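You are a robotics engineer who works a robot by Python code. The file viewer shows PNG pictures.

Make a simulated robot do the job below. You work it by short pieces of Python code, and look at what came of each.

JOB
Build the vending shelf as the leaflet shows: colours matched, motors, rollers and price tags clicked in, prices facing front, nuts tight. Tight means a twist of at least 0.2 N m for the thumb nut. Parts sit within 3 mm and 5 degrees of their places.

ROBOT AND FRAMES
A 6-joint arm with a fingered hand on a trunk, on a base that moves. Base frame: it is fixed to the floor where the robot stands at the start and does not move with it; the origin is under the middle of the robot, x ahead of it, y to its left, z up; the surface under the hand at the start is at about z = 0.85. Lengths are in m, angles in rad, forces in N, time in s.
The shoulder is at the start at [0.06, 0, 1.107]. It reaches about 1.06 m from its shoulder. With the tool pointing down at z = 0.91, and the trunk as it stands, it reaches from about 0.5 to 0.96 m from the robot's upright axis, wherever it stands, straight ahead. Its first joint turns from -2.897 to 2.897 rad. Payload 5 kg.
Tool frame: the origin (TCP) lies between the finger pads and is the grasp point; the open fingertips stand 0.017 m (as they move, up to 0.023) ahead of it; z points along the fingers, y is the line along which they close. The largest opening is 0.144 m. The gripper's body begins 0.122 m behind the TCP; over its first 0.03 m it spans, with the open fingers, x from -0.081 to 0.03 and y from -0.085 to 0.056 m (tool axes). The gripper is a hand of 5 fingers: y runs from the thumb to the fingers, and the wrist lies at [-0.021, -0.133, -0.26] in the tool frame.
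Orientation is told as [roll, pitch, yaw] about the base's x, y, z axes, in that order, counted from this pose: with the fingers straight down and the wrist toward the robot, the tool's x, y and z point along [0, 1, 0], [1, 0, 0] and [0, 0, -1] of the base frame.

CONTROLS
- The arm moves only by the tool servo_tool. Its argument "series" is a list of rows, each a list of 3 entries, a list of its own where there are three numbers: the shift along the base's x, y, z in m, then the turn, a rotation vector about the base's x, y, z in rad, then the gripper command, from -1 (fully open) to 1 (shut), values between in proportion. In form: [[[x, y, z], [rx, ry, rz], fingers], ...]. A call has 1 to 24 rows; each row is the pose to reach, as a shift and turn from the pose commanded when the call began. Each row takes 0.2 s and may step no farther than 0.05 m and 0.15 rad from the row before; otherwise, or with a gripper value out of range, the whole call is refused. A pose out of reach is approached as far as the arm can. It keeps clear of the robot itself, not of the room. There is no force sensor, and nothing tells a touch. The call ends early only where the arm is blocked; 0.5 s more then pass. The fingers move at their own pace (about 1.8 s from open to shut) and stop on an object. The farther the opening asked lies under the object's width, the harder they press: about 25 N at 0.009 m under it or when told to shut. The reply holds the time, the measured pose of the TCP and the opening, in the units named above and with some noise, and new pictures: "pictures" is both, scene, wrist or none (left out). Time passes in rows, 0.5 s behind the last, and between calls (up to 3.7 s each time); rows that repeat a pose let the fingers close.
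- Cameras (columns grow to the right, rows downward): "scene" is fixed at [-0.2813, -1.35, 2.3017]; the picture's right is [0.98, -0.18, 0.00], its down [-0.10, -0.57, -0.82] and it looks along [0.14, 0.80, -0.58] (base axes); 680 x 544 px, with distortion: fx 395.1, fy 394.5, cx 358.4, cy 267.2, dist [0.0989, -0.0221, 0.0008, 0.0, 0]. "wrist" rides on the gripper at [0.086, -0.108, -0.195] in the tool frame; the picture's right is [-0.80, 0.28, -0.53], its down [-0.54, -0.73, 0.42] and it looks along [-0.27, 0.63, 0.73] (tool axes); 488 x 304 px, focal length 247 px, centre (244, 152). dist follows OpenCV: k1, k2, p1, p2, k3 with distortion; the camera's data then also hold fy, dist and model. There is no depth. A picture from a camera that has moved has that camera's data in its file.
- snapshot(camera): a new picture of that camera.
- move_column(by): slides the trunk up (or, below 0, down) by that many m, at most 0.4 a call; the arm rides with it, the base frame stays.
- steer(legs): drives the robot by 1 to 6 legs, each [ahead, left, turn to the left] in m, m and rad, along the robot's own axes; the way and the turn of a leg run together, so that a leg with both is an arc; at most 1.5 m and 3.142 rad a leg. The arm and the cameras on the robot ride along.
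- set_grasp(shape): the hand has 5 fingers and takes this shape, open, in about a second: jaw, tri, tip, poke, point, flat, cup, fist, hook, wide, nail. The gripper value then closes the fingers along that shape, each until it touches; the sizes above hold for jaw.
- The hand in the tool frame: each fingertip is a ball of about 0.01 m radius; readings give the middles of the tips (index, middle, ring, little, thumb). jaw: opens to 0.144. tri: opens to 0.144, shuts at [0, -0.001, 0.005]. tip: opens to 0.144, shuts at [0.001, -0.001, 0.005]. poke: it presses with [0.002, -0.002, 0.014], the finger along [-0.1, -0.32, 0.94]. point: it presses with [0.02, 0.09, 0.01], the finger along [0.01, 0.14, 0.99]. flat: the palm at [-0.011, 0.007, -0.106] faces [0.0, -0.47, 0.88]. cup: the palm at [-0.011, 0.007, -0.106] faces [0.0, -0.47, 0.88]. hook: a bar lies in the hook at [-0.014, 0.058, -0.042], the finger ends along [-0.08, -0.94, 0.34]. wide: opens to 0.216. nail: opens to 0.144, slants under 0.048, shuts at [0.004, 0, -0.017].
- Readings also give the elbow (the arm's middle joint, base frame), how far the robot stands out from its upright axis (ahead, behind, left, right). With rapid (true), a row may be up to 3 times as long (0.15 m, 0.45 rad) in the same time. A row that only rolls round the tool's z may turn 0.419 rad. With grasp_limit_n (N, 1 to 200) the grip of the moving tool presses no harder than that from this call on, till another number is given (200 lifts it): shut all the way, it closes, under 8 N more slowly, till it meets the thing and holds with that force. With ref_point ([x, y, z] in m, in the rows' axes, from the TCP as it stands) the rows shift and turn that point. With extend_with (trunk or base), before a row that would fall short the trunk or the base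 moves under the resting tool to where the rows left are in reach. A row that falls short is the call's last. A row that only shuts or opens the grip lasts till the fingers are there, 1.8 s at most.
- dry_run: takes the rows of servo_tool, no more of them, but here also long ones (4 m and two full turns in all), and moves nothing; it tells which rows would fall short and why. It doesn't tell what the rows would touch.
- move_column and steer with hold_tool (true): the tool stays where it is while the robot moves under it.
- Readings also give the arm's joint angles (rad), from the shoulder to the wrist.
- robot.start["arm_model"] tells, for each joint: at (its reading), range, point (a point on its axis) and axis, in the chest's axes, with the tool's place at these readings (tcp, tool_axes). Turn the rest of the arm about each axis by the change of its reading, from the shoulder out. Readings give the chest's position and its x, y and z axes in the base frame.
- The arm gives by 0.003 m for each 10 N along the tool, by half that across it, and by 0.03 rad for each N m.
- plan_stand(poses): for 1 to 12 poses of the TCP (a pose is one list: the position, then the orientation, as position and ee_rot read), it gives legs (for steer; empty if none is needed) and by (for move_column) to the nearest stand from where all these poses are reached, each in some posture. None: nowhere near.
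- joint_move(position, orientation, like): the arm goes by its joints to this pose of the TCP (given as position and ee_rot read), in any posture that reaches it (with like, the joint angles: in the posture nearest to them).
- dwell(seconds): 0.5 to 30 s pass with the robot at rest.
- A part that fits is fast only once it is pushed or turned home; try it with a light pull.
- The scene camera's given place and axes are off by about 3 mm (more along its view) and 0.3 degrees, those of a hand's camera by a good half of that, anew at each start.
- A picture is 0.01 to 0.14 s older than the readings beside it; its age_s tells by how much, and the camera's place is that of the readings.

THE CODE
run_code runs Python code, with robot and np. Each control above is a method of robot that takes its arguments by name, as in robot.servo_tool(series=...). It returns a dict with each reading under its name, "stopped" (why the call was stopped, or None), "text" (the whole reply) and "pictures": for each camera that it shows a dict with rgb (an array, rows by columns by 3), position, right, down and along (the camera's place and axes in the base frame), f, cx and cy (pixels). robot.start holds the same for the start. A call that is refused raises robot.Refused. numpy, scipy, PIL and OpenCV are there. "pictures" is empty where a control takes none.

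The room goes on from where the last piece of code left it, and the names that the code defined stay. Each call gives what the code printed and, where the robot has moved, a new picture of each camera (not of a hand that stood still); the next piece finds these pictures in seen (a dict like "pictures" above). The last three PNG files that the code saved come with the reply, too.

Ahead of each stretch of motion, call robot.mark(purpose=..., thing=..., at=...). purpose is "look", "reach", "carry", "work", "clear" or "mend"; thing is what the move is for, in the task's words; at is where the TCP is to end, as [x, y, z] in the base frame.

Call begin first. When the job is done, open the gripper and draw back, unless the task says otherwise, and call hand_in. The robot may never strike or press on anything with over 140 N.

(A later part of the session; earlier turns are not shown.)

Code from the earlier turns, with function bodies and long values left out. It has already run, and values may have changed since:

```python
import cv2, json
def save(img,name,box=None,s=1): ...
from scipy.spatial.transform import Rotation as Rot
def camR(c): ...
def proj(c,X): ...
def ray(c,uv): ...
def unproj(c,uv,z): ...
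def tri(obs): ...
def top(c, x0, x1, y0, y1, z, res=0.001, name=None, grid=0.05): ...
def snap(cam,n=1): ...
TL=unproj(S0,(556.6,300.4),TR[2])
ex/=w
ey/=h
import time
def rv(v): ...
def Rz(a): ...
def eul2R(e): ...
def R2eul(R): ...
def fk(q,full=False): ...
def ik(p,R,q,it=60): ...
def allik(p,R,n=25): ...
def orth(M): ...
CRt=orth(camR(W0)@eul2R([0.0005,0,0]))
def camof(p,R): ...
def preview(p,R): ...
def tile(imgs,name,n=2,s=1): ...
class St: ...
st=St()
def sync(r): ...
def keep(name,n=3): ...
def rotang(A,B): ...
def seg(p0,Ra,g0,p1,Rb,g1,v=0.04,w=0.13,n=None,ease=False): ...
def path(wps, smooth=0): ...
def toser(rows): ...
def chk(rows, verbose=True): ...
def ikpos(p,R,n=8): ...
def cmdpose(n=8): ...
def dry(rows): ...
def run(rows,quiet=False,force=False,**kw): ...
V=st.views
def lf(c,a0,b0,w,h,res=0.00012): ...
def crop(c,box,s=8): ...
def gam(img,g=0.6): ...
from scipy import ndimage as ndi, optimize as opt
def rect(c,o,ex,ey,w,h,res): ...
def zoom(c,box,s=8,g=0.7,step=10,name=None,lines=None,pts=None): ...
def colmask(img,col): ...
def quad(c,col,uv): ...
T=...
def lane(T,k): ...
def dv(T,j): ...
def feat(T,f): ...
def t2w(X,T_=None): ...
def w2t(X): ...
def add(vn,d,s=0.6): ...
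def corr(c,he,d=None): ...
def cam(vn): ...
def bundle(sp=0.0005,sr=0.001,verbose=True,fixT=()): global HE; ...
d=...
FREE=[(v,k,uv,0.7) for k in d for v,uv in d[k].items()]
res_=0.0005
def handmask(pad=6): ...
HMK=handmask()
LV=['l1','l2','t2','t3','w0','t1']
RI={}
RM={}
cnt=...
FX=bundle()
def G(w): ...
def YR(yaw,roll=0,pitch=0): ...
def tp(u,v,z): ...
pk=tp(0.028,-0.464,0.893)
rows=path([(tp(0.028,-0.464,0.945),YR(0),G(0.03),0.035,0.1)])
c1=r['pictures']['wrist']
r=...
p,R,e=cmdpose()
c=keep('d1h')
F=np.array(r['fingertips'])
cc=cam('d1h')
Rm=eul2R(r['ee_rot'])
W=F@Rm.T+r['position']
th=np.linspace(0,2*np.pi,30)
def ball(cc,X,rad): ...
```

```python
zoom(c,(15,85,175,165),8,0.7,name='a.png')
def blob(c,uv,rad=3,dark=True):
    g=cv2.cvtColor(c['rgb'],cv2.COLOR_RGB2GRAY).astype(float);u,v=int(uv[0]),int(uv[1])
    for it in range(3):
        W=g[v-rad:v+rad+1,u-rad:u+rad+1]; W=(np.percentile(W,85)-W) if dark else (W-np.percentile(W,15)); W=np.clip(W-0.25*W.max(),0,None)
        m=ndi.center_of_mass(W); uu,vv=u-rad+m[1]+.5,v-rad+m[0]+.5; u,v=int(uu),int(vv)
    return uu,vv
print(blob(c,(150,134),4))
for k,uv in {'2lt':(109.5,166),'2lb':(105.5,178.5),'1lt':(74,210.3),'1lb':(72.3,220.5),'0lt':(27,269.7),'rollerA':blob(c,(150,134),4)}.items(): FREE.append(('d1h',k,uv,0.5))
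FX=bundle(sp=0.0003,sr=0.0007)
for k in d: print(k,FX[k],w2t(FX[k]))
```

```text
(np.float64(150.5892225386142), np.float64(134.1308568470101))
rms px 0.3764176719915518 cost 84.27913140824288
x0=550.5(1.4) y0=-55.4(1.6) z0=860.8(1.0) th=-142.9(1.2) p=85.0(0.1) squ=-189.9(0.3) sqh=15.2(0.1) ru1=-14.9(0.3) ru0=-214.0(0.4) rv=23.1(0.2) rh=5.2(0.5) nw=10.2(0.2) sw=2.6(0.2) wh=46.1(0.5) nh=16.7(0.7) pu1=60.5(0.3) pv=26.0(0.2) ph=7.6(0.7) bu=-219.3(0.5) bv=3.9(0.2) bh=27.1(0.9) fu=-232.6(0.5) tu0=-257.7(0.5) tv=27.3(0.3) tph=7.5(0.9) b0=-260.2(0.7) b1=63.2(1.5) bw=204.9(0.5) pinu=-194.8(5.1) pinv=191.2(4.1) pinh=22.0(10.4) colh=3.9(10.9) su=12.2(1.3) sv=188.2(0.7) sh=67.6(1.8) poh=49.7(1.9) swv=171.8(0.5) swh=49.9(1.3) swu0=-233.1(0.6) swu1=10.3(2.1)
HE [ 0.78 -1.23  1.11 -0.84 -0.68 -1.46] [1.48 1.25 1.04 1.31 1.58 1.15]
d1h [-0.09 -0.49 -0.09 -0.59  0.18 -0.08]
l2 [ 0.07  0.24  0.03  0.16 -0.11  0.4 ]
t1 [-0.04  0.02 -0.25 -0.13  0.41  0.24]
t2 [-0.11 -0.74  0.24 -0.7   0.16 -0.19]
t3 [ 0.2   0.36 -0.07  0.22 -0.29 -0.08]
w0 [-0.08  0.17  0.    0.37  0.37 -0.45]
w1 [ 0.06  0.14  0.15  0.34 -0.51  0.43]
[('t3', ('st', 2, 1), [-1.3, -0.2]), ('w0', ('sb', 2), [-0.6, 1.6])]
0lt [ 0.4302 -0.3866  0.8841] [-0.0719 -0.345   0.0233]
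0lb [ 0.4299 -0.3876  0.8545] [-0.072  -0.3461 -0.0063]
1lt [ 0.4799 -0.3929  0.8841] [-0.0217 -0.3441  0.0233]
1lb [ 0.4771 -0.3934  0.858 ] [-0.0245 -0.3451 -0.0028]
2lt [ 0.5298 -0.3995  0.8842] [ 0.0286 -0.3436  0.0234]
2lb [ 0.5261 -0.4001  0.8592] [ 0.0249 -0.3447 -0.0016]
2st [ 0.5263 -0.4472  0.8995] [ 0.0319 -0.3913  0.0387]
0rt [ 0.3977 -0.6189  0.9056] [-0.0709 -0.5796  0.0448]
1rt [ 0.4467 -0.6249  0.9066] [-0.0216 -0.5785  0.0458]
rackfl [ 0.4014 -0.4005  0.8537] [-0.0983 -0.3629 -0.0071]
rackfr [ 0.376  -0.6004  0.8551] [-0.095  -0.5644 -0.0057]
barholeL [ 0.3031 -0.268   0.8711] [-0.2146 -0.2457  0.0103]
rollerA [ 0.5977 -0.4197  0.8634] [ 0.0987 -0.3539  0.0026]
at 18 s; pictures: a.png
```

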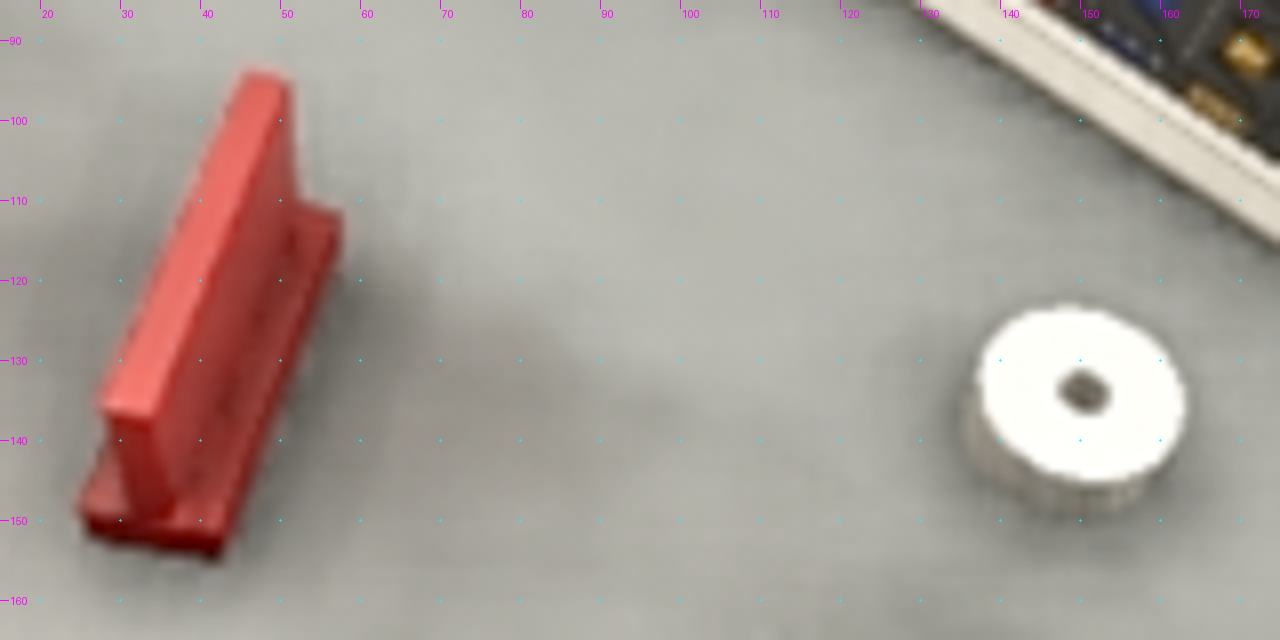

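```python
from scipy.spatial import ConvexHull
class Cvx:
    def __init__(s,verts,smooth=0.5,use=True,skip=None):
        s.v=np.array(verts,float); s.use=use; s.smooth=smooth; s.skip=skip; s._h=None
    def hull(s):
        if s._h is None:
            h=ConvexHull(s.v); E=[]
            for i,sx in enumerate(h.simplices):
                for k,j in enumerate(h.neighbors[i]):
                    if j>i:
                        n1,n2=h.equations[i,:3],h.equations[j,:3]
                        if n1@n2<0.9995: a,b=np.delete(sx,k); E.append((a,b,n1,n2))
            s._h=(np.unique(h.equations.round(7),axis=0),E)
        return s._h
    def tf(s,R,t): return Cvx(s.v@np.asarray(R).T+t,s.smooth,s.use,s.skip)
def box(x0,x1,y0,y1,z0,z1,**k): return Cvx([(x,y,z) for x in (x0,x1) for y in (y0,y1) for z in (z0,z1)],**k)
def cyl(cx,cy,r,z0,z1,n=24,r1=None,**k):
    a=np.arange(n)*2*np.pi/n; r1=r if r1 is None else r1
    return Cvx([(cx+rr*np.cos(t),cy+rr*np.sin(t),z) for z,rr in ((z0,r),(z1,r1)) for t in a],**k)
def occluded(X,o,parts,eps=0.0004):
    D=o-X; L=np.linalg.norm(D,axis=1); occ=np.zeros(len(X),bool)
    for pt in parts:
        eq=pt.hull()[0]; num=-(X@eq[:,:3].T+eq[:,3]+eps*0.25); den=D@eq[:,:3].T
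        with np.errstate(divide='ignore',invalid='ignore'): t=num/den
        t0=np.where(den<0,t,-np.inf).max(1); t1=np.where(den>0,t,np.inf).min(1)
        occ|=(np.maximum(t0,0)<np.minimum(t1,1))
    return occ
def hmask(c,pad=3):
    m=np.zeros((304,488),np.uint8)
    cv2.fillPoly(m,[np.array([(262,135),(270,120),(305,95),(320,84),(345,85),(488,145),(488,304),(410,304),(368,232),(290,290),(262,283),(246,255),(256,215),(262,195),(275,175)])],1)
    if 'tips' in c:
        c0=camof(np.zeros(3),np.eye(3)); uv=proj(c0,np.array(c['tips']))
        for k,(an,rad) in {0:((285,130),11),1:((290,160),11),2:((300,175),10),4:((262,255),17)}.items():
            cv2.line(m,tuple(int(z) for z in uv[k]),an,1,2*rad)
    else: m|=HMK
    return cv2.dilate(m,np.ones((2*pad+1,2*pad+1),np.uint8))
def samples(parts,c,occl=(),spacing=3.0,mask=None,endgap=1.5):
    o=np.asarray(c['position']); S=[]
    for pi,pt in enumerate(parts):
        if not pt.use: continue
        for a,b,n1,n2 in pt.hull()[1]:
            A,B=pt.v[a],pt.v[b]; d=o-(A+B)/2; f1,f2=n1@d>0,n2@d>0
            if not(f1 or f2): continue
            if np.arccos(np.clip(n1@n2,-1,1))<pt.smooth and f1 and f2: continue
            if pt.skip and pt.skip(a,b,f1!=f2): continue
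            uv=proj(c,np.array([A,B]))
            if uv.min()<-5000: continue
            L=np.linalg.norm(uv[1]-uv[0]); n=max(1,min(150,int((L-2*endgap)/spacing)+1))
            if L<1: continue
            g=min(0.5,endgap/L); ts=np.linspace(g,1-g,n) if n>1 else [0.5]
            S+=[(pi,a,b,t,f1!=f2) for t in ts]
    if not S: return np.zeros((0,5))
    S=np.array(S,float); X=spts(parts,S); uv=proj(c,X); H,W=c['rgb'].shape[:2]
    ok=(uv[:,0]>3)&(uv[:,0]<W-3)&(uv[:,1]>3)&(uv[:,1]<H-3); S,X,uv=S[ok],X[ok],uv[ok]
    ok=~occluded(X,o,list(parts)+list(occl))
    if mask is not None: ok&=mask[uv[:,1].astype(int),uv[:,0].astype(int)]==0
    return S[ok]
def spts(parts,S,dt=0):
    off=np.cumsum([0]+[len(p.v) for p in parts]); Vv=np.concatenate([p.v for p in parts]); o=off[S[:,0].astype(int)]
    t=S[:,3:4]+dt; return Vv[o+S[:,1].astype(int)]*(1-t)+Vv[o+S[:,2].astype(int)]*t
def findedges(c,uv,n,rng_,thr=4.):
    img=c.get('_f')
    if img is None: img=c['_f']=(255*(c['rgb']/255.)**0.8).astype(np.float32)
    s=np.arange(-rng_-0.75,rng_+0.76,0.25); t=np.stack([-n[:,1],n[:,0]],1); pr=0
    for k in (-1,0,1):
        Pp=(uv[:,None]+s[None,:,None]*n[:,None]+k*t[:,None]-0.5).astype(np.float32)
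        pr=pr+cv2.remap(img,Pp[...,0],Pp[...,1],cv2.INTER_CUBIC,borderMode=cv2.BORDER_REPLICATE)/3
    g=np.linalg.norm(pr[:,4:]-pr[:,:-4],axis=2)/np.sqrt(3); s=s[2:-2]
    pkm=(g[:,1:-1]>=g[:,:-2])&(g[:,1:-1]>g[:,2:]); sc=np.where(pkm,np.sqrt(g[:,1:-1])*np.exp(-0.5*(s[1:-1]/(0.7*rng_))**2),0)
    i=sc.argmax(1)+1; a=np.arange(len(uv)); g0,g1,g2=g[a,i-1],g[a,i],g[a,i+1]
    off=s[i]+0.25*np.clip(0.5*(g0-g2)/(g0-2*g1+g2-1e-9),-.5,.5)
    w=np.where((sc.max(1)>0)&(g1>thr),np.minimum(1,g1/25),0)
    return off,w
def fit(model,x,sig,cams,occl=(),rngs=(4,3,2,1.5,1.5),verbose=True,spacing=3.0,camfn=None,pxs=0.6):
    # model(dict)->parts ; x: dict ; sig: dict of prior sd for the free ones
    x=dict(x); keys=list(sig); xp=np.array([x[k] for k in keys]); sg=np.array([sig[k] for k in keys]); xv=xp.copy()
    def D(v): d=dict(x); d.update(zip(keys,v)); return d
    masks=[(c['mask'] if 'mask' in c else (hmask(c) if c['rgb'].shape[1]==488 else None)) for c in cams]
    getc=(lambda d,i:camfn(d,i)) if camfn else (lambda d,i:cams[i])
    for rg in rngs:
        d=D(xv); parts=model(d); obs=[]
        for i,m in enumerate(masks):
            c=getc(d,i); S=samples(parts,c,occl,spacing,m)
            if len(S)==0: obs.append(None); continue
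            uv=proj(c,spts(parts,S)); t=proj(c,spts(parts,S,1e-3))-uv; t/=np.linalg.norm(t,axis=1)[:,None]; n=np.stack([-t[:,1],t[:,0]],1)
            off,w=findedges(cams[i],uv,n,rg); obs.append((S,uv+n*off[:,None],n,w))
        def res(v):
            d=D(v); parts=model(d)
            return np.concatenate([((proj(getc(d,i),spts(parts,o[0]))-o[1])*o[2]).sum(1) for i,o in enumerate(obs) if o is not None])
        w0=np.concatenate([o[3] for o in obs if o is not None])
        for it in range(3):
            r0=res(xv); J=np.array([(res(xv+np.eye(len(xv))[k]*1e-5)-r0)/1e-5 for k in range(len(xv))]).T
            w=w0/(1+(r0/(0.25*rg+0.1))**2)/pxs**2
            H=J.T@(J*w[:,None])+np.diag(1/sg**2); xv=xv-np.linalg.solve(H,J.T@(w*r0)+(xv-xp)/sg**2)
    sd=np.sqrt(np.diag(np.linalg.inv(H))); r0=res(xv)
    if verbose: print('n',[0 if o is None else int((o[3]>0).sum()) for o in obs],'med res %.2f'%np.median(np.abs(r0[w0>0])),' '.join('%s=%.1f(%.1f)'%(k,v*1000,s*1000) for k,v,s in zip(keys,xv,sd)))
    return D(xv)
def overlay(parts,c,box=None,s=6,g=0.7,occl=(),name=None,pad=12,nomask=False):
    S=samples(parts,c,occl,1.5,None if (nomask or c['rgb'].shape[1]!=488) else hmask(c,0),0.3); X=spts(parts,S)
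    if box is None:
        uv=proj(c,X); H,W=c['rgb'].shape[:2]; box=(max(0,int(uv[:,0].min())-pad),max(0,int(uv[:,1].min())-pad),min(W,int(uv[:,0].max())+pad),min(H,int(uv[:,1].max())+pad))
    return zoom(c,box,s,g,name=name,pts=X)
_keep=keep
def keep(name,n=3):
    c=_keep(name,n); c['tips']=st.r['fingertips']; return c
V['d1h']['tips']=st.r['fingertips']
DIV=dict(L=0.235,t=0.003,h0=0.026,h1=0.046,ls=0.048)
def divparts(d):
    # own frame: x from sloped (front) end to the rear, origin mid bottom
    L=d['L']; pr=[(-L/2,0),(-L/2,d['h0']),(-L/2+d['ls'],d['h1']),(L/2,d['h1']),(L/2,0)]
    return [Cvx([(a,s*d['t']/2,h) for a,h in pr for s in(-1,1)],smooth=0.1)]
def place(parts,R,t): return [p.tf(R,t) for p in parts]
def rackmodel(d):
    out=[]
    for j in range(3):
        out+=place(divparts(d),Rz(T['th']-np.pi/2+d['a%d'%j])@rv([d['r%d'%j],0,0]),tp(d['u%d'%j],d['v%d'%j],d['z']))
    return out
x=dict(DIV,z=0.859); sig=dict(L=.003,t=.0005,h0=.003,h1=.003,ls=.005,z=.003)
for j in range(3):
    x.update({'u%d'%j:-0.0732+0.05*j,'v%d'%j:-0.462,'a%d'%j:0,'r%d'%j:0}); sig.update({'u%d'%j:.003,'v%d'%j:.003,'a%d'%j:.01,'r%d'%j:.02})
cs=[cam(v) for v in ['d1h','w0','w1','t1']]
RK=fit(rackmodel,x,sig,cs,rngs=(2,2,1.5,1.5))
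tile([overlay(rackmodel(RK),cs[0],s=4),overlay(rackmodel(RK),cs[2],s=7)],'a.png',1)
```

```text
n [387, 94, 271, 137] med res 0.22 L=233.9(0.5) t=2.7(0.1) h0=29.3(0.4) h1=44.8(0.3) ls=47.9(0.5) z=856.7(0.3) u0=-71.3(0.2) v0=-462.8(0.3) a0=17.3(2.0) r0=-2.7(3.6) u1=-21.6(0.1) v1=-461.9(0.3) a1=17.1(0.8) r1=-14.5(2.8) u2=28.4(0.2) v2=-461.1(0.3) a2=17.1(2.0) r2=-20.7(4.7)
at 18 s; pictures: a.png
```

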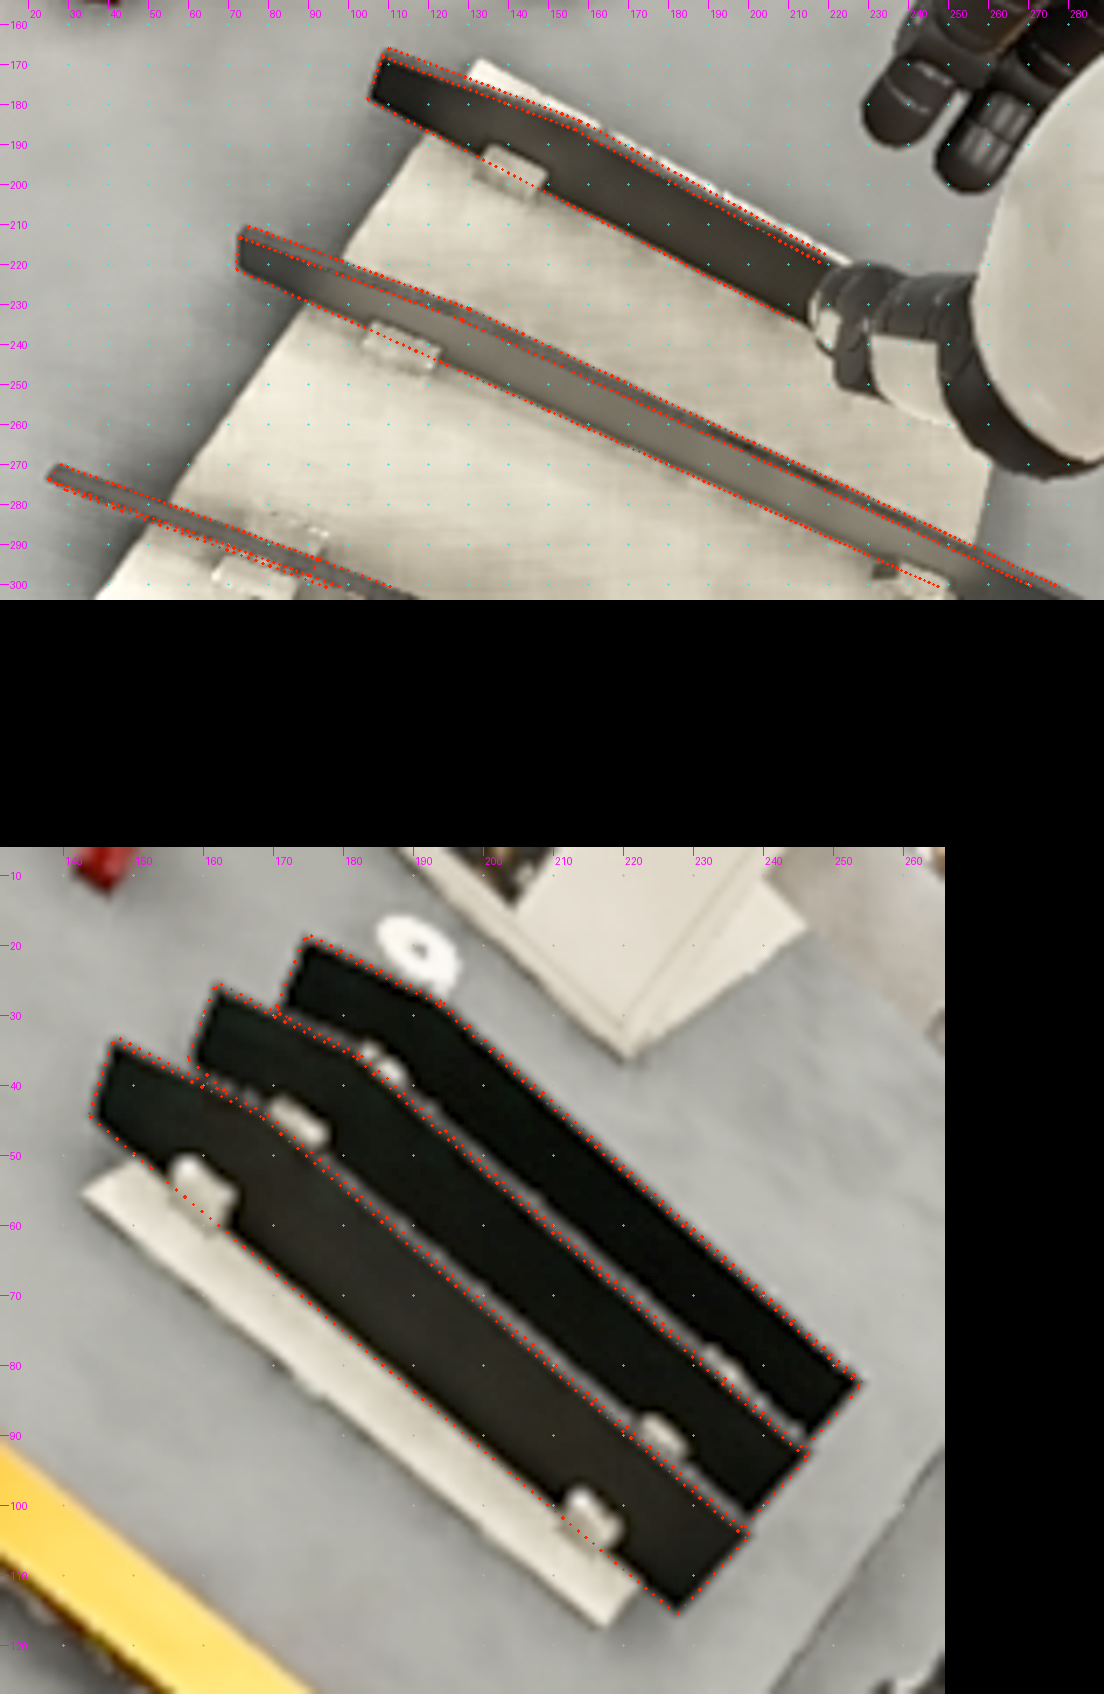

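```python
TM=dict(x0=T['x0'],y0=T['y0'],z0=T['z0'],th=T['th'],p=0.085,b0=-0.2602,b1=0.064,bw=0.205,bt=0.003,swv=0.1718,swt=0.003,swh=0.05,swu1=0.009,fu=-0.2326,ft=0.003,fh=0.027,bu=-0.2193,bg=0.0024,rt=0.003,bh=0.027,
 ru0=-0.214,ru1=-0.015,rv=0.0231,rw=0.0015,rh=0.005,wt=0.006,wh=0.046,nw=0.0102,nh=0.0167,sw=0.0025,bsh=0.04,bsw=0.008,bst=0.003,
 pu0=0.0095,pu1=0.0595,pv=0.025,pt=0.002,ph=0.0076,tu0=-0.2567,tu1=-0.238,tv=0.0263,tt=0.002,tph=0.0075,squ=-0.19,sqh=0.015,
 su=0.0122,sv=0.1882,sh=0.0676,poh=0.0497,por=0.007,sr=0.003,pinu=-0.195,pinv=0.191,pinh=0.022,colh=0.006,colr=0.007,pinr=0.003)
def trayparts(d,only=None):
    Pp={}
    Pp['base']=[box(d['b0'],d['b1'],-d['bw'],d['bw'],-d['bt'],0)]
    Pp['side']=[box(d['fu']-d['ft'],d['swu1'],s*d['swv']-d['swt']/2,s*d['swv']+d['swt']/2,0,d['swh']) for s in(-1,1)]
    Pp['front']=[box(d['fu']-d['ft'],d['fu'],-d['swv'],d['swv'],0,d['fh'])]
    Pp['ribs']=[box(d['fu']-0.001,d['bu'],dv(d,j)+s*d['bg'],dv(d,j)+s*(d['bg']+d['rt']),0,d['bh']) for j in range(3) for s in(-1,1)]
    Pp['rails']=[box(d['ru0'],d['ru1'],lane(d,k)+s*d['rv']-d['rw'],lane(d,k)+s*d['rv']+d['rw'],0,d['rh']) for k in range(4) for s in(-1,1)]
    Pp['wall']=[box(0,d['wt'],lane(d,k)+s*d['nw'],lane(d,k)+s*(d['p']/2-(d['sw'] if 0<=k-s<=3 else -0.001)),0,d['wh']) for k in range(4) for s in(-1,1)]
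    Pp['sill']=[box(0,d['wt'],lane(d,k)-d['nw']-0.001,lane(d,k)+d['nw']+0.001,0,d['nh'],skip=lambda a,b,s:not(a%2==1 and b%2==1)) for k in range(4)]
    Pp['stop']=[box(d['wt'],d['wt']+d['bst'],dv(d,j)-d['bsw'],dv(d,j)+d['bsw'],0,d['bsh'],use=False) for j in range(3)]
    def pocket(u0,u1,v,hw,t,h): return [box(u0-t,u1+t,v+s*hw,v+s*(hw+t),0,h) for s in(-1,1)]+[box(u0-t,u0,v-hw-t/2,v+hw+t/2,0,h),box(u1,u1+t,v-hw-t/2,v+hw+t/2,0,h)]
    Pp['mp']=sum([pocket(d['pu0'],d['pu1'],lane(d,k),d['pv'],d['pt'],d['ph']) for k in range(4)],[])
    Pp['tp']=sum([pocket(d['tu0'],d['tu1'],lane(d,k),d['tv'],d['tt'],d['tph']) for k in range(4)],[])
    Pp['sq']=[box(d['squ']-d['sqh'],d['squ']+d['sqh'],lane(d,k)-d['sqh'],lane(d,k)+d['sqh'],-0.001,0.0003,skip=lambda a,b,s:not(a%2==1 and b%2==1)) for k in range(4)]
    Pp['post']=[q for s in(-1,1) for q in (cyl(d['su'],s*d['sv'],d['por'],0,d['poh'],16),cyl(d['su'],s*d['sv'],d['sr'],d['poh'],d['sh'],16))]
    Pp['pin']=[q for s in(-1,1) for q in (cyl(d['pinu'],s*d['pinv'],d['colr'],0,d['colh'],16),cyl(d['pinu'],s*d['pinv'],d['pinr'],d['colh'],d['pinh'],16))]
    out=[]
    for k,v in Pp.items():
        for q in v:
            if only is not None and k not in only: q.use=False
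        out+=v
    return place(out,Rz(d['th']),[d['x0'],d['y0'],d['z0']])
tv=['t2','t3','w0','t1']; cs=[cam(v) for v in tv]
sig={k:0.0015 for k in TM if k not in('bsh','bsw','bst','z0')}; sig.update(z0=0.001,th=0.003,pinh=.005,colh=.005,pinu=.004,pinv=.004)
t0=time.time(); TM2=fit(trayparts,TM,sig,cs,rngs=(2,1.5,1.2,1.2),spacing=3); print(time.time()-t0)
TP=trayparts(TM2)
overlay(TP,cs[0],(0,0,270,304),5,0.6,name='a.png'); overlay(TP,cs[1],(0,60,270,304),5,0.6,name='b.png'); overlay(TP,cs[2],(0,0,200,170),7,0.6,name='c.png')
```

```text
n [2173, 1419, 1117, 611] med res 0.19 x0=550.0(0.1) y0=-55.4(0.0) th=-142.7(0.2) p=85.0(0.0) b0=-259.8(0.1) b1=63.3(0.1) bw=204.8(0.1) bt=0.5(0.3) swv=171.4(0.1) swt=2.9(0.1) swh=49.1(0.3) swu1=7.2(1.1) fu=-232.6(0.1) ft=2.7(0.1) fh=29.7(0.2) bu=-218.9(0.2) bg=1.9(0.1) rt=4.0(0.2) bh=28.4(0.5) ru0=-214.1(0.2) ru1=-14.2(0.2) rv=23.1(0.0) rw=1.7(0.0) rh=5.8(0.1) wt=5.5(0.1) wh=47.8(0.2) nw=10.3(0.1) nh=17.5(0.3) sw=2.3(0.1) pu0=9.2(0.1) pu1=60.9(0.1) pv=25.7(0.1) pt=0.9(0.1) ph=7.1(0.2) tu0=-256.0(0.1) tu1=-238.3(0.2) tv=26.4(0.1) tt=1.9(0.1) tph=8.4(0.2) squ=-189.5(0.1) sqh=15.4(0.1) su=12.3(0.6) sv=188.1(0.3) sh=67.6(1.5) poh=49.3(0.8) por=8.6(0.2) sr=2.8(0.5) pinu=-192.9(0.4) pinv=189.8(0.3) pinh=18.8(0.8) colh=0.9(0.8) colr=8.2(0.2) pinr=3.7(0.2) z0=860.4(0.1)
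4.406139135360718
at 18 s; pictures: a.png, b.png, c.png
```

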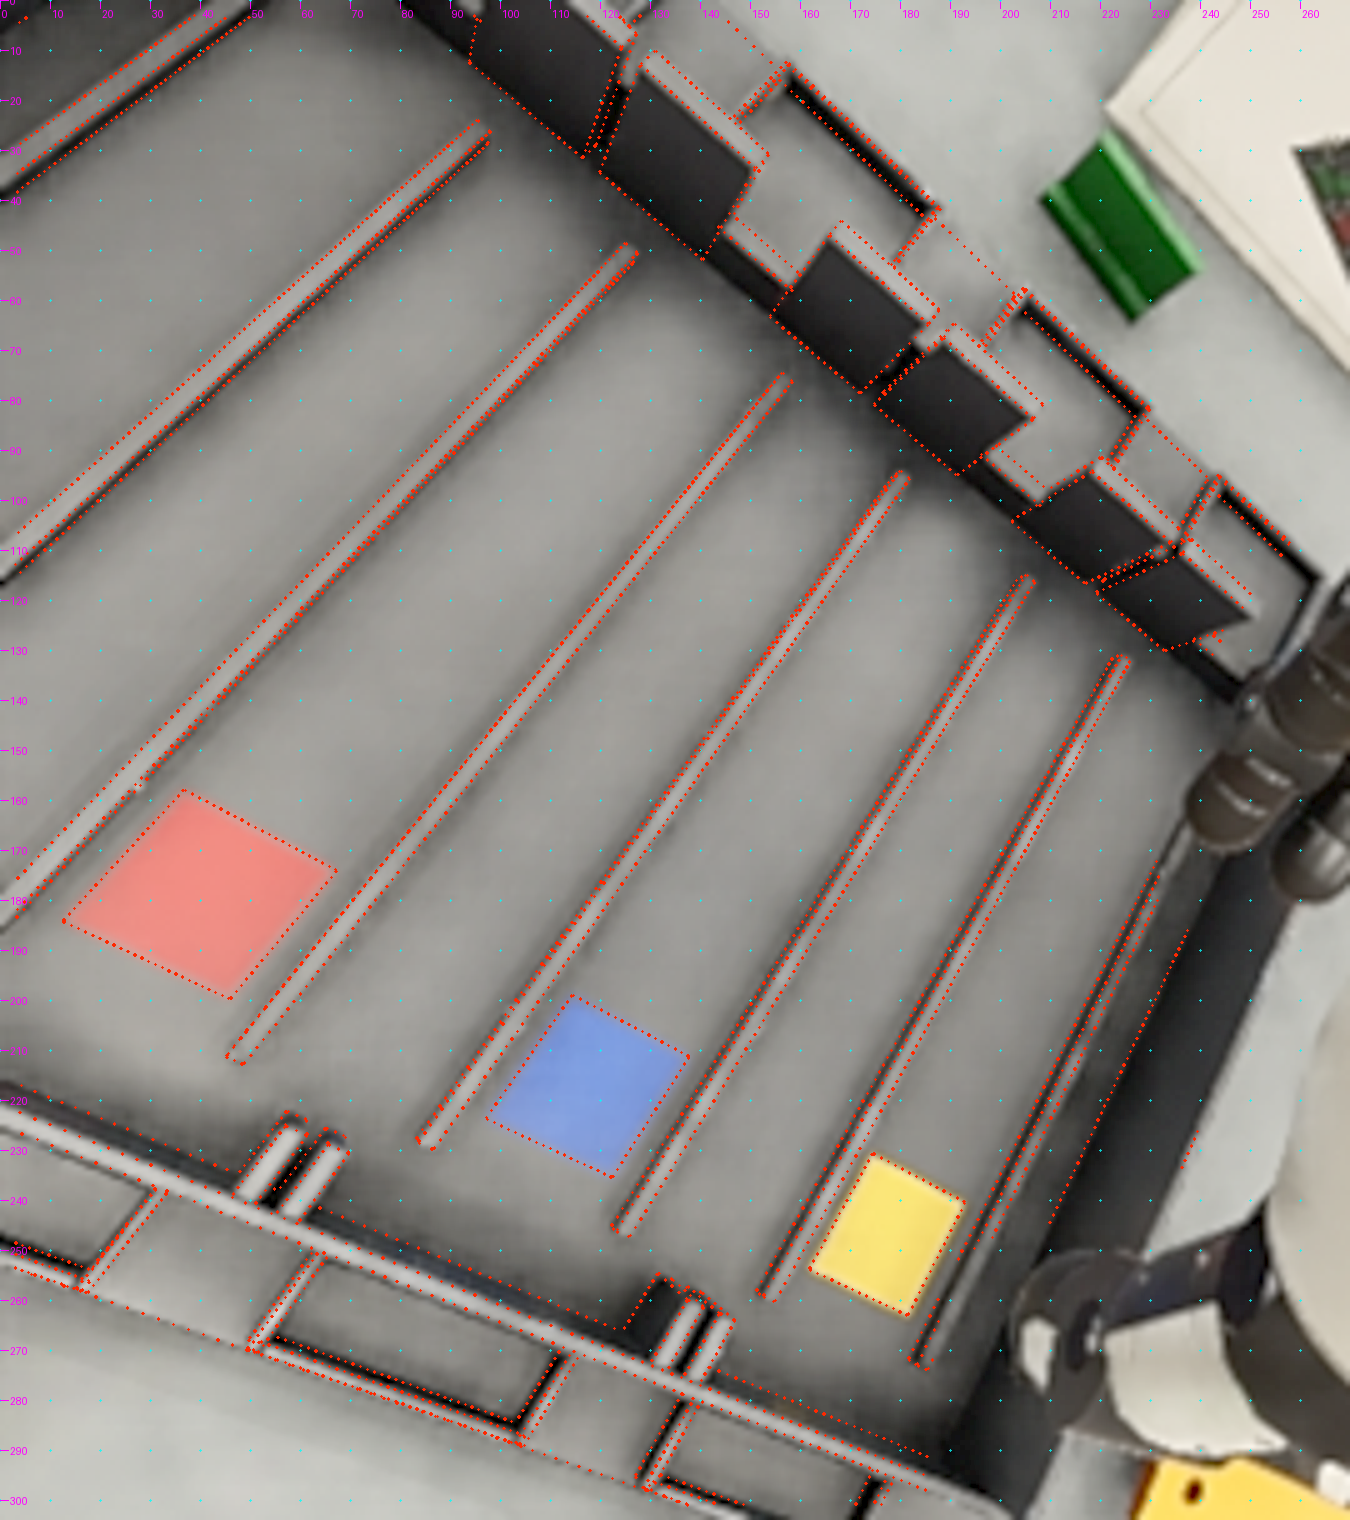

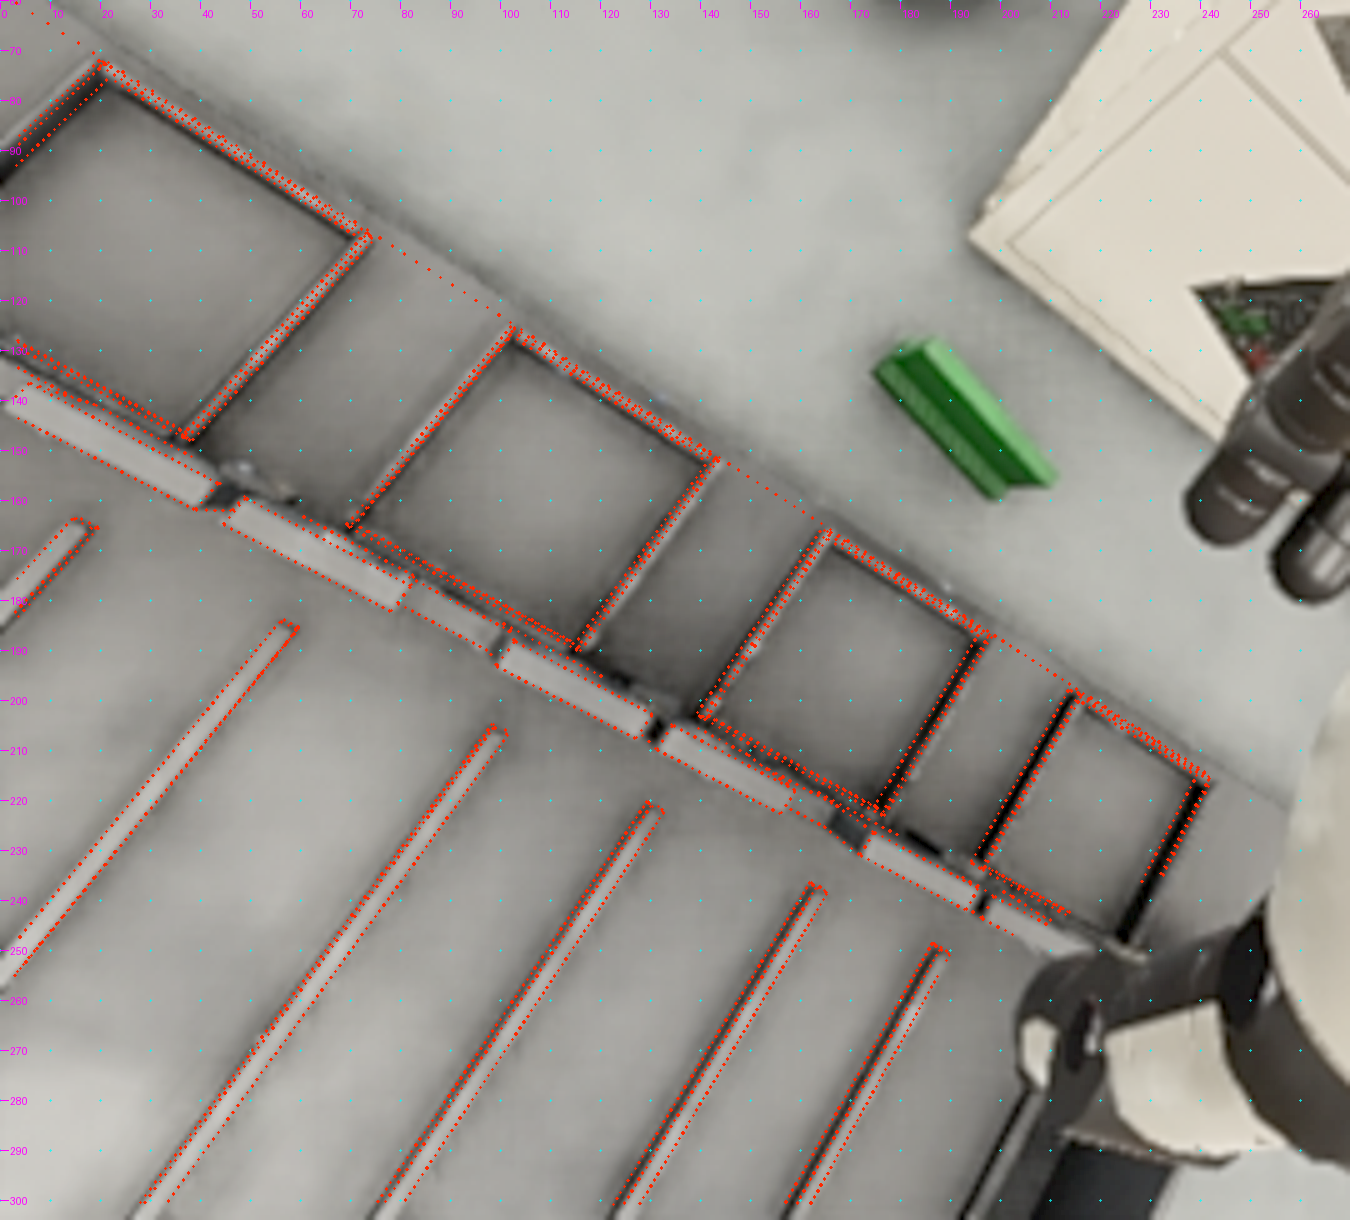

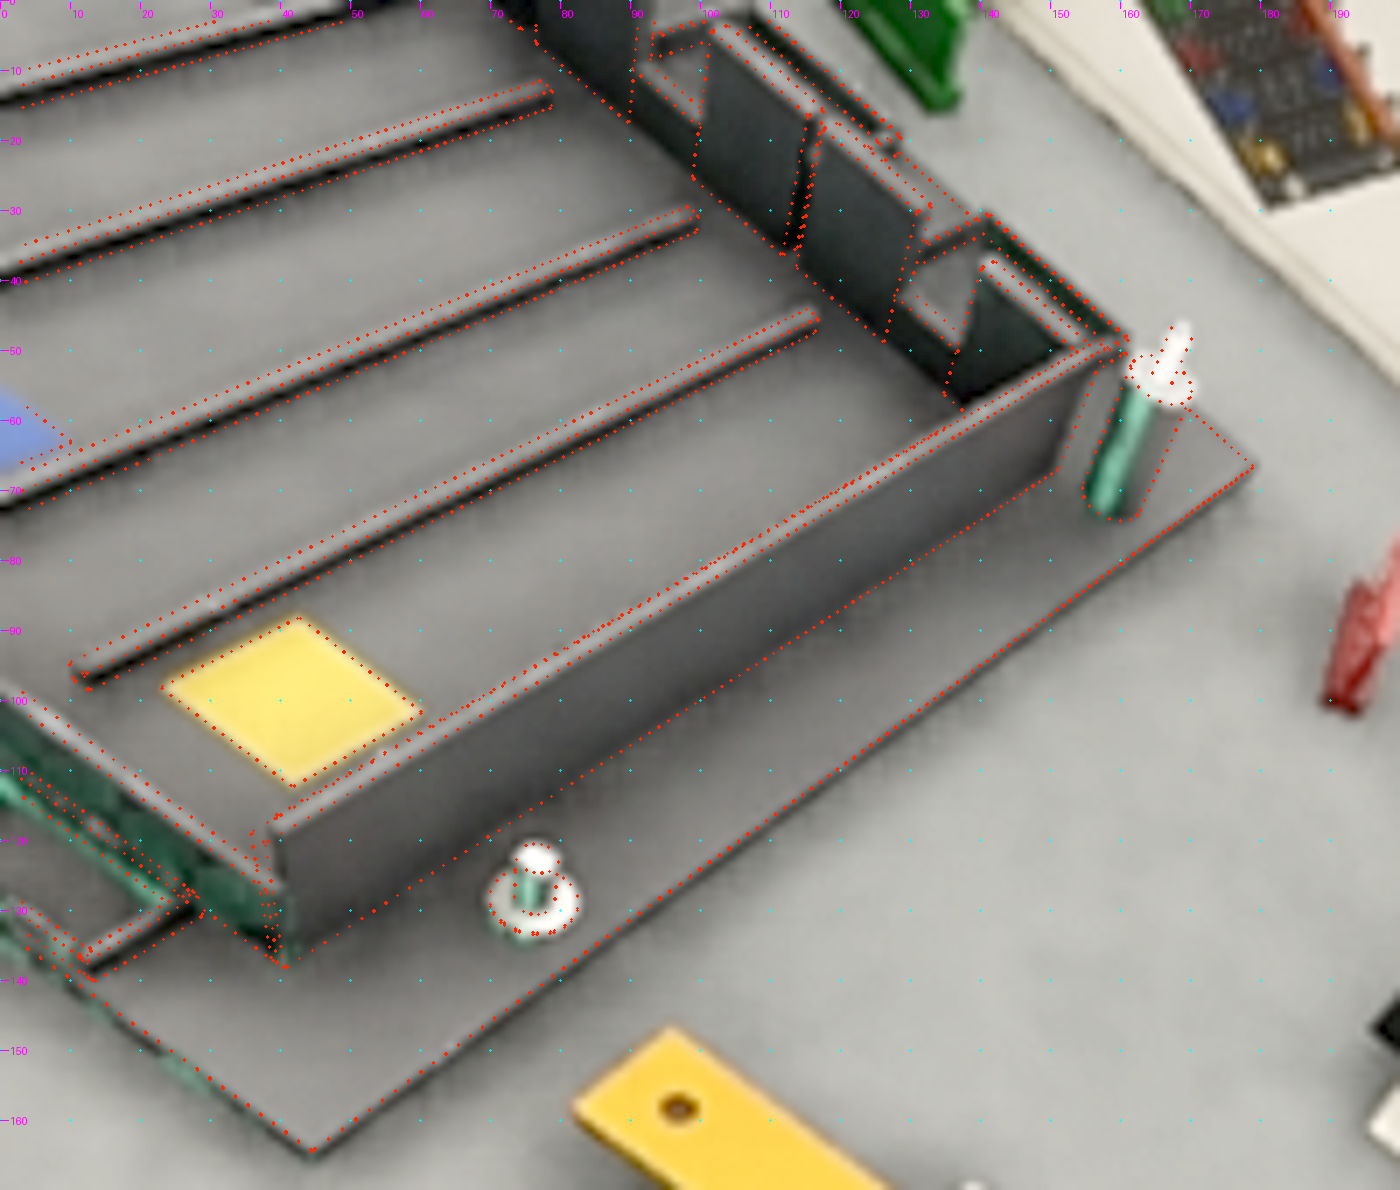

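```python
TM=TM2; TM.update(bt=0.003,pt=0.002,pv=0.025,pu1=0.0598,b1=0.066,colh=0.002)
for k in ('x0','y0','z0','th'): T[k]=TM[k]
TP=trayparts(TM)
DIV.update(L=0.234,t=0.0028,h0=0.0295,h1=0.045,ls=0.048)
CP=np.array([0.0863,-0.1083,-0.1946])
PAIRS=[(V['w0'],robot.start['position'],robot.start['ee_rot']),(V['w1'],)+tuple(V['w1']['meas']),(V['d1h'],)+tuple(V['d1h']['meas'])]
def recal():
    global CRt,CP
    CRt=orth(sum(orth(camR(c))@eul2R(e) for c,p,e in PAIRS))
    return np.mean([(orth(camR(c)).T@CRt).T@(c['position']-np.array(p)) for c,p,e in PAIRS],0)
print(recal())
def tool(c):
    R=orth(camR(c)).T@CRt; return np.asarray(c['position'])-R@CP,R
def now():
    return tool(robot.snapshot(camera='wrist')['pictures']['wrist'])
def resync():
    p,R=now(); print('resync',((p-st.p)*1000).round(1),Rot.from_matrix(R@st.R.T).as_rotvec().round(4)); st.p,st.R=p,R
def rep():
    p,R=now(); print('tool tray-frame',(w2t(p)*1000).round(1),'eul',R2eul(Rz(-T['th'])@R).round(4),'| err',((p-st.p)@Rz(T['th'])*1000).round(1),(Rot.from_matrix(R@st.R.T).as_rotvec()@Rz(T['th'])).round(4),'w',st.r['gripper_width'])
    return p,R
resync()
pk=tp(0.0292,-0.463,0.894)
rows=path([(pk+[0,0,0.02],YR(0.017),G(0.024),0.03),(pk,None,G(0.02),0.012)])
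r=run(rows); rep()
c=keep('d1g0'); overlay(rackmodel(RK),cam('d1g0'),(40,100,300,304),5,name='a.png')
```

```text
[ 0.0867 -0.1085 -0.194 ]
resync [2.1 1.  1.6] [ 0.0099 -0.0034 -0.0009]
t 19.2 pos [0.5131, -0.5187, 0.8934] err mm [ 0.  -0.9 -0.6] rot err [-0.006 -0.003 -0.001] w 0.0216 stopped None
tool tray-frame [  28.1 -463.    31.9] eul [-0.0033 -0.0018  0.0153] | err [-1.1 -0.  -1.7] [-0.0032 -0.0019 -0.0017] w 0.0216
at 19 s; pictures: scene, wrist, a.png
```

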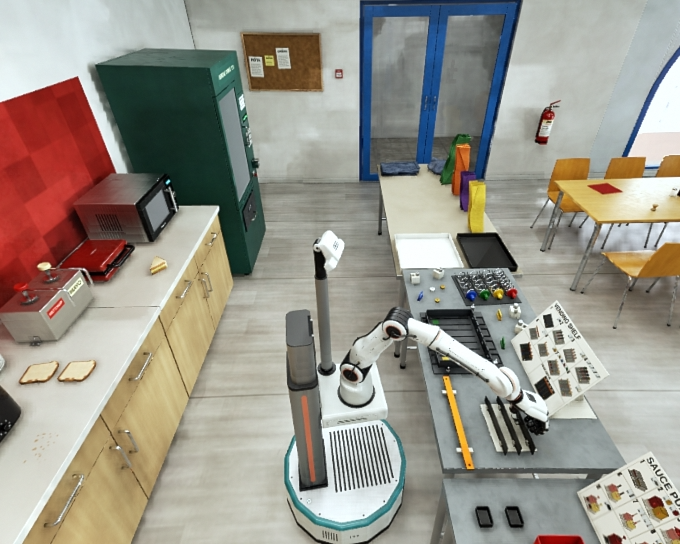

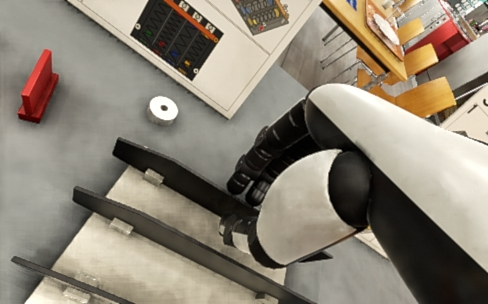

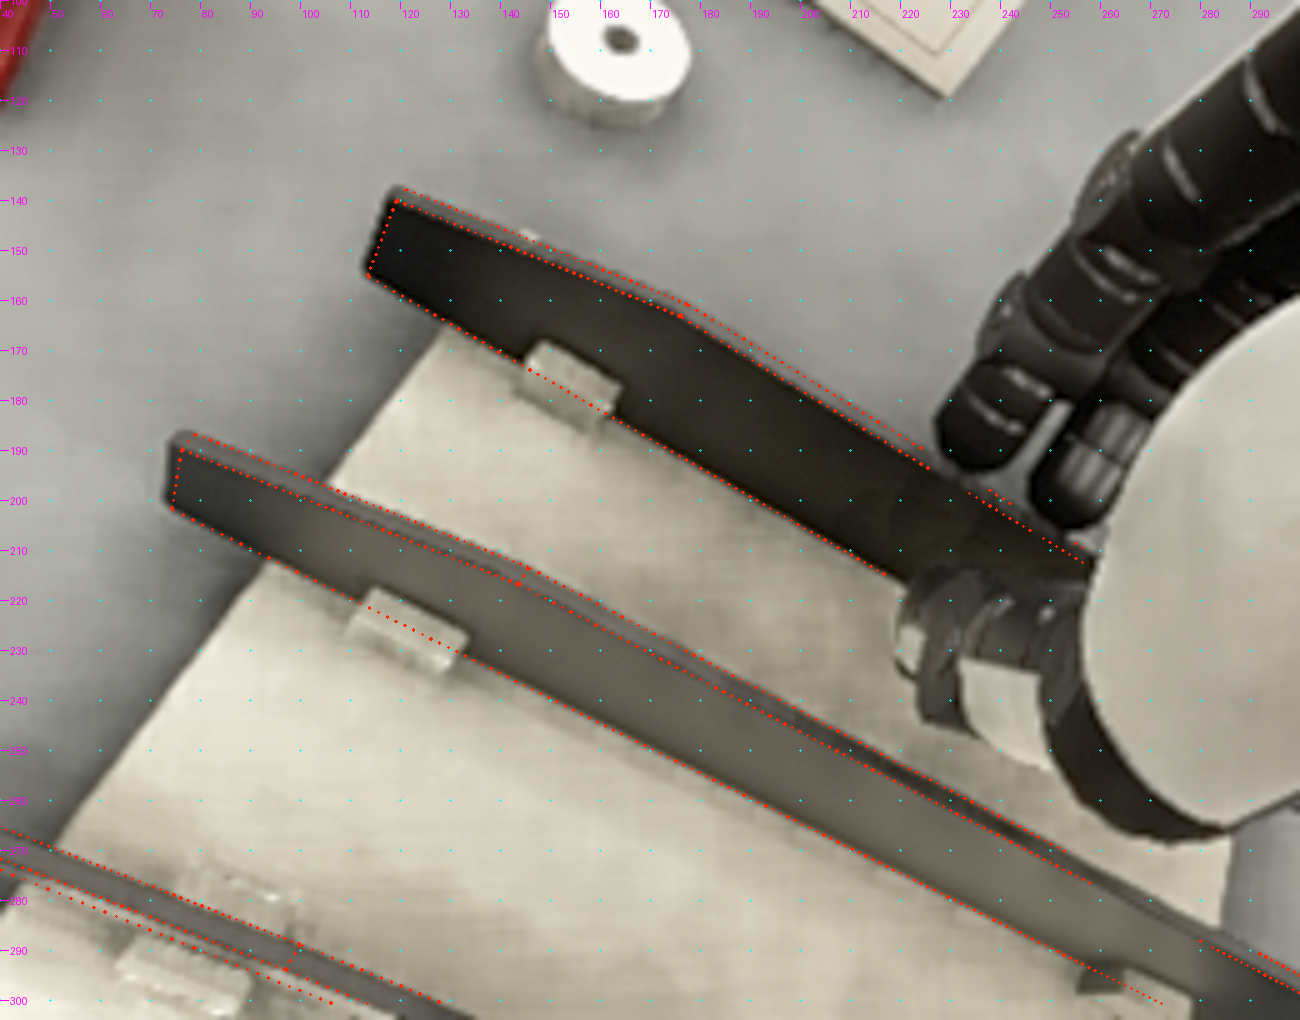

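```python
r=run(path([(None,None,1.0)])); print(r['fingertips']); rep()
c=keep('d1g1')
robot.mark(purpose="carry",thing="divider 1",at=tp(-0.114,0.085,0.894).tolist())
r=run(path([(st.p+[0,0,0.02],None,None,0.01),(st.p+[0,0,0.07],None,None,0.025)])); print(r['fingertips']); rep()
c=keep('d1g2')
tile([overlay(rackmodel(RK),cam('d1g1'),(60,100,350,304),4),zoom(cam('d1g2'),(60,100,350,304),4)],'a.png',1)
```

```text
t 20.5 pos [0.5132, -0.5186, 0.8936] err mm [ 0.1 -0.8 -0.4] rot err [-0.006 -0.003  0.001] w 0.0005 stopped None
[[0.0095, 0.006, 0.0049], [-0.0146, 0.0084, 0.0043], [-0.0393, 0.0067, 0.0003], [-0.06, 0.0073, -0.0172], [-0.0007, -0.0109, 0.0041]]
tool tray-frame [  28.3 -462.9   32.2] eul [-0.0047 -0.0022  0.017 ] | err [-0.9  0.1 -1.5] [-0.0046 -0.0023  0.    ] w 0.0005
t 21.9 pos [0.5123, -0.5201, 0.9645] err mm [-0.8 -2.3  0.5] rot err [-0.006 -0.003 -0.001] w 0.0001 stopped None
[[0.0075, 0.0083, 0.0065], [-0.0154, 0.0068, 0.0038], [-0.0391, 0.005, 0.0001], [-0.0602, 0.0065, -0.0166], [0.0004, -0.0113, 0.0031]]
tool tray-frame [  28.7 -462.8  101.8] eul [-0.0041 -0.0018  0.0156] | err [-0.5  0.2 -1.8] [-0.0041 -0.0019 -0.0014] w 0.0001
at 22 s; pictures: scene, wrist, a.png
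```

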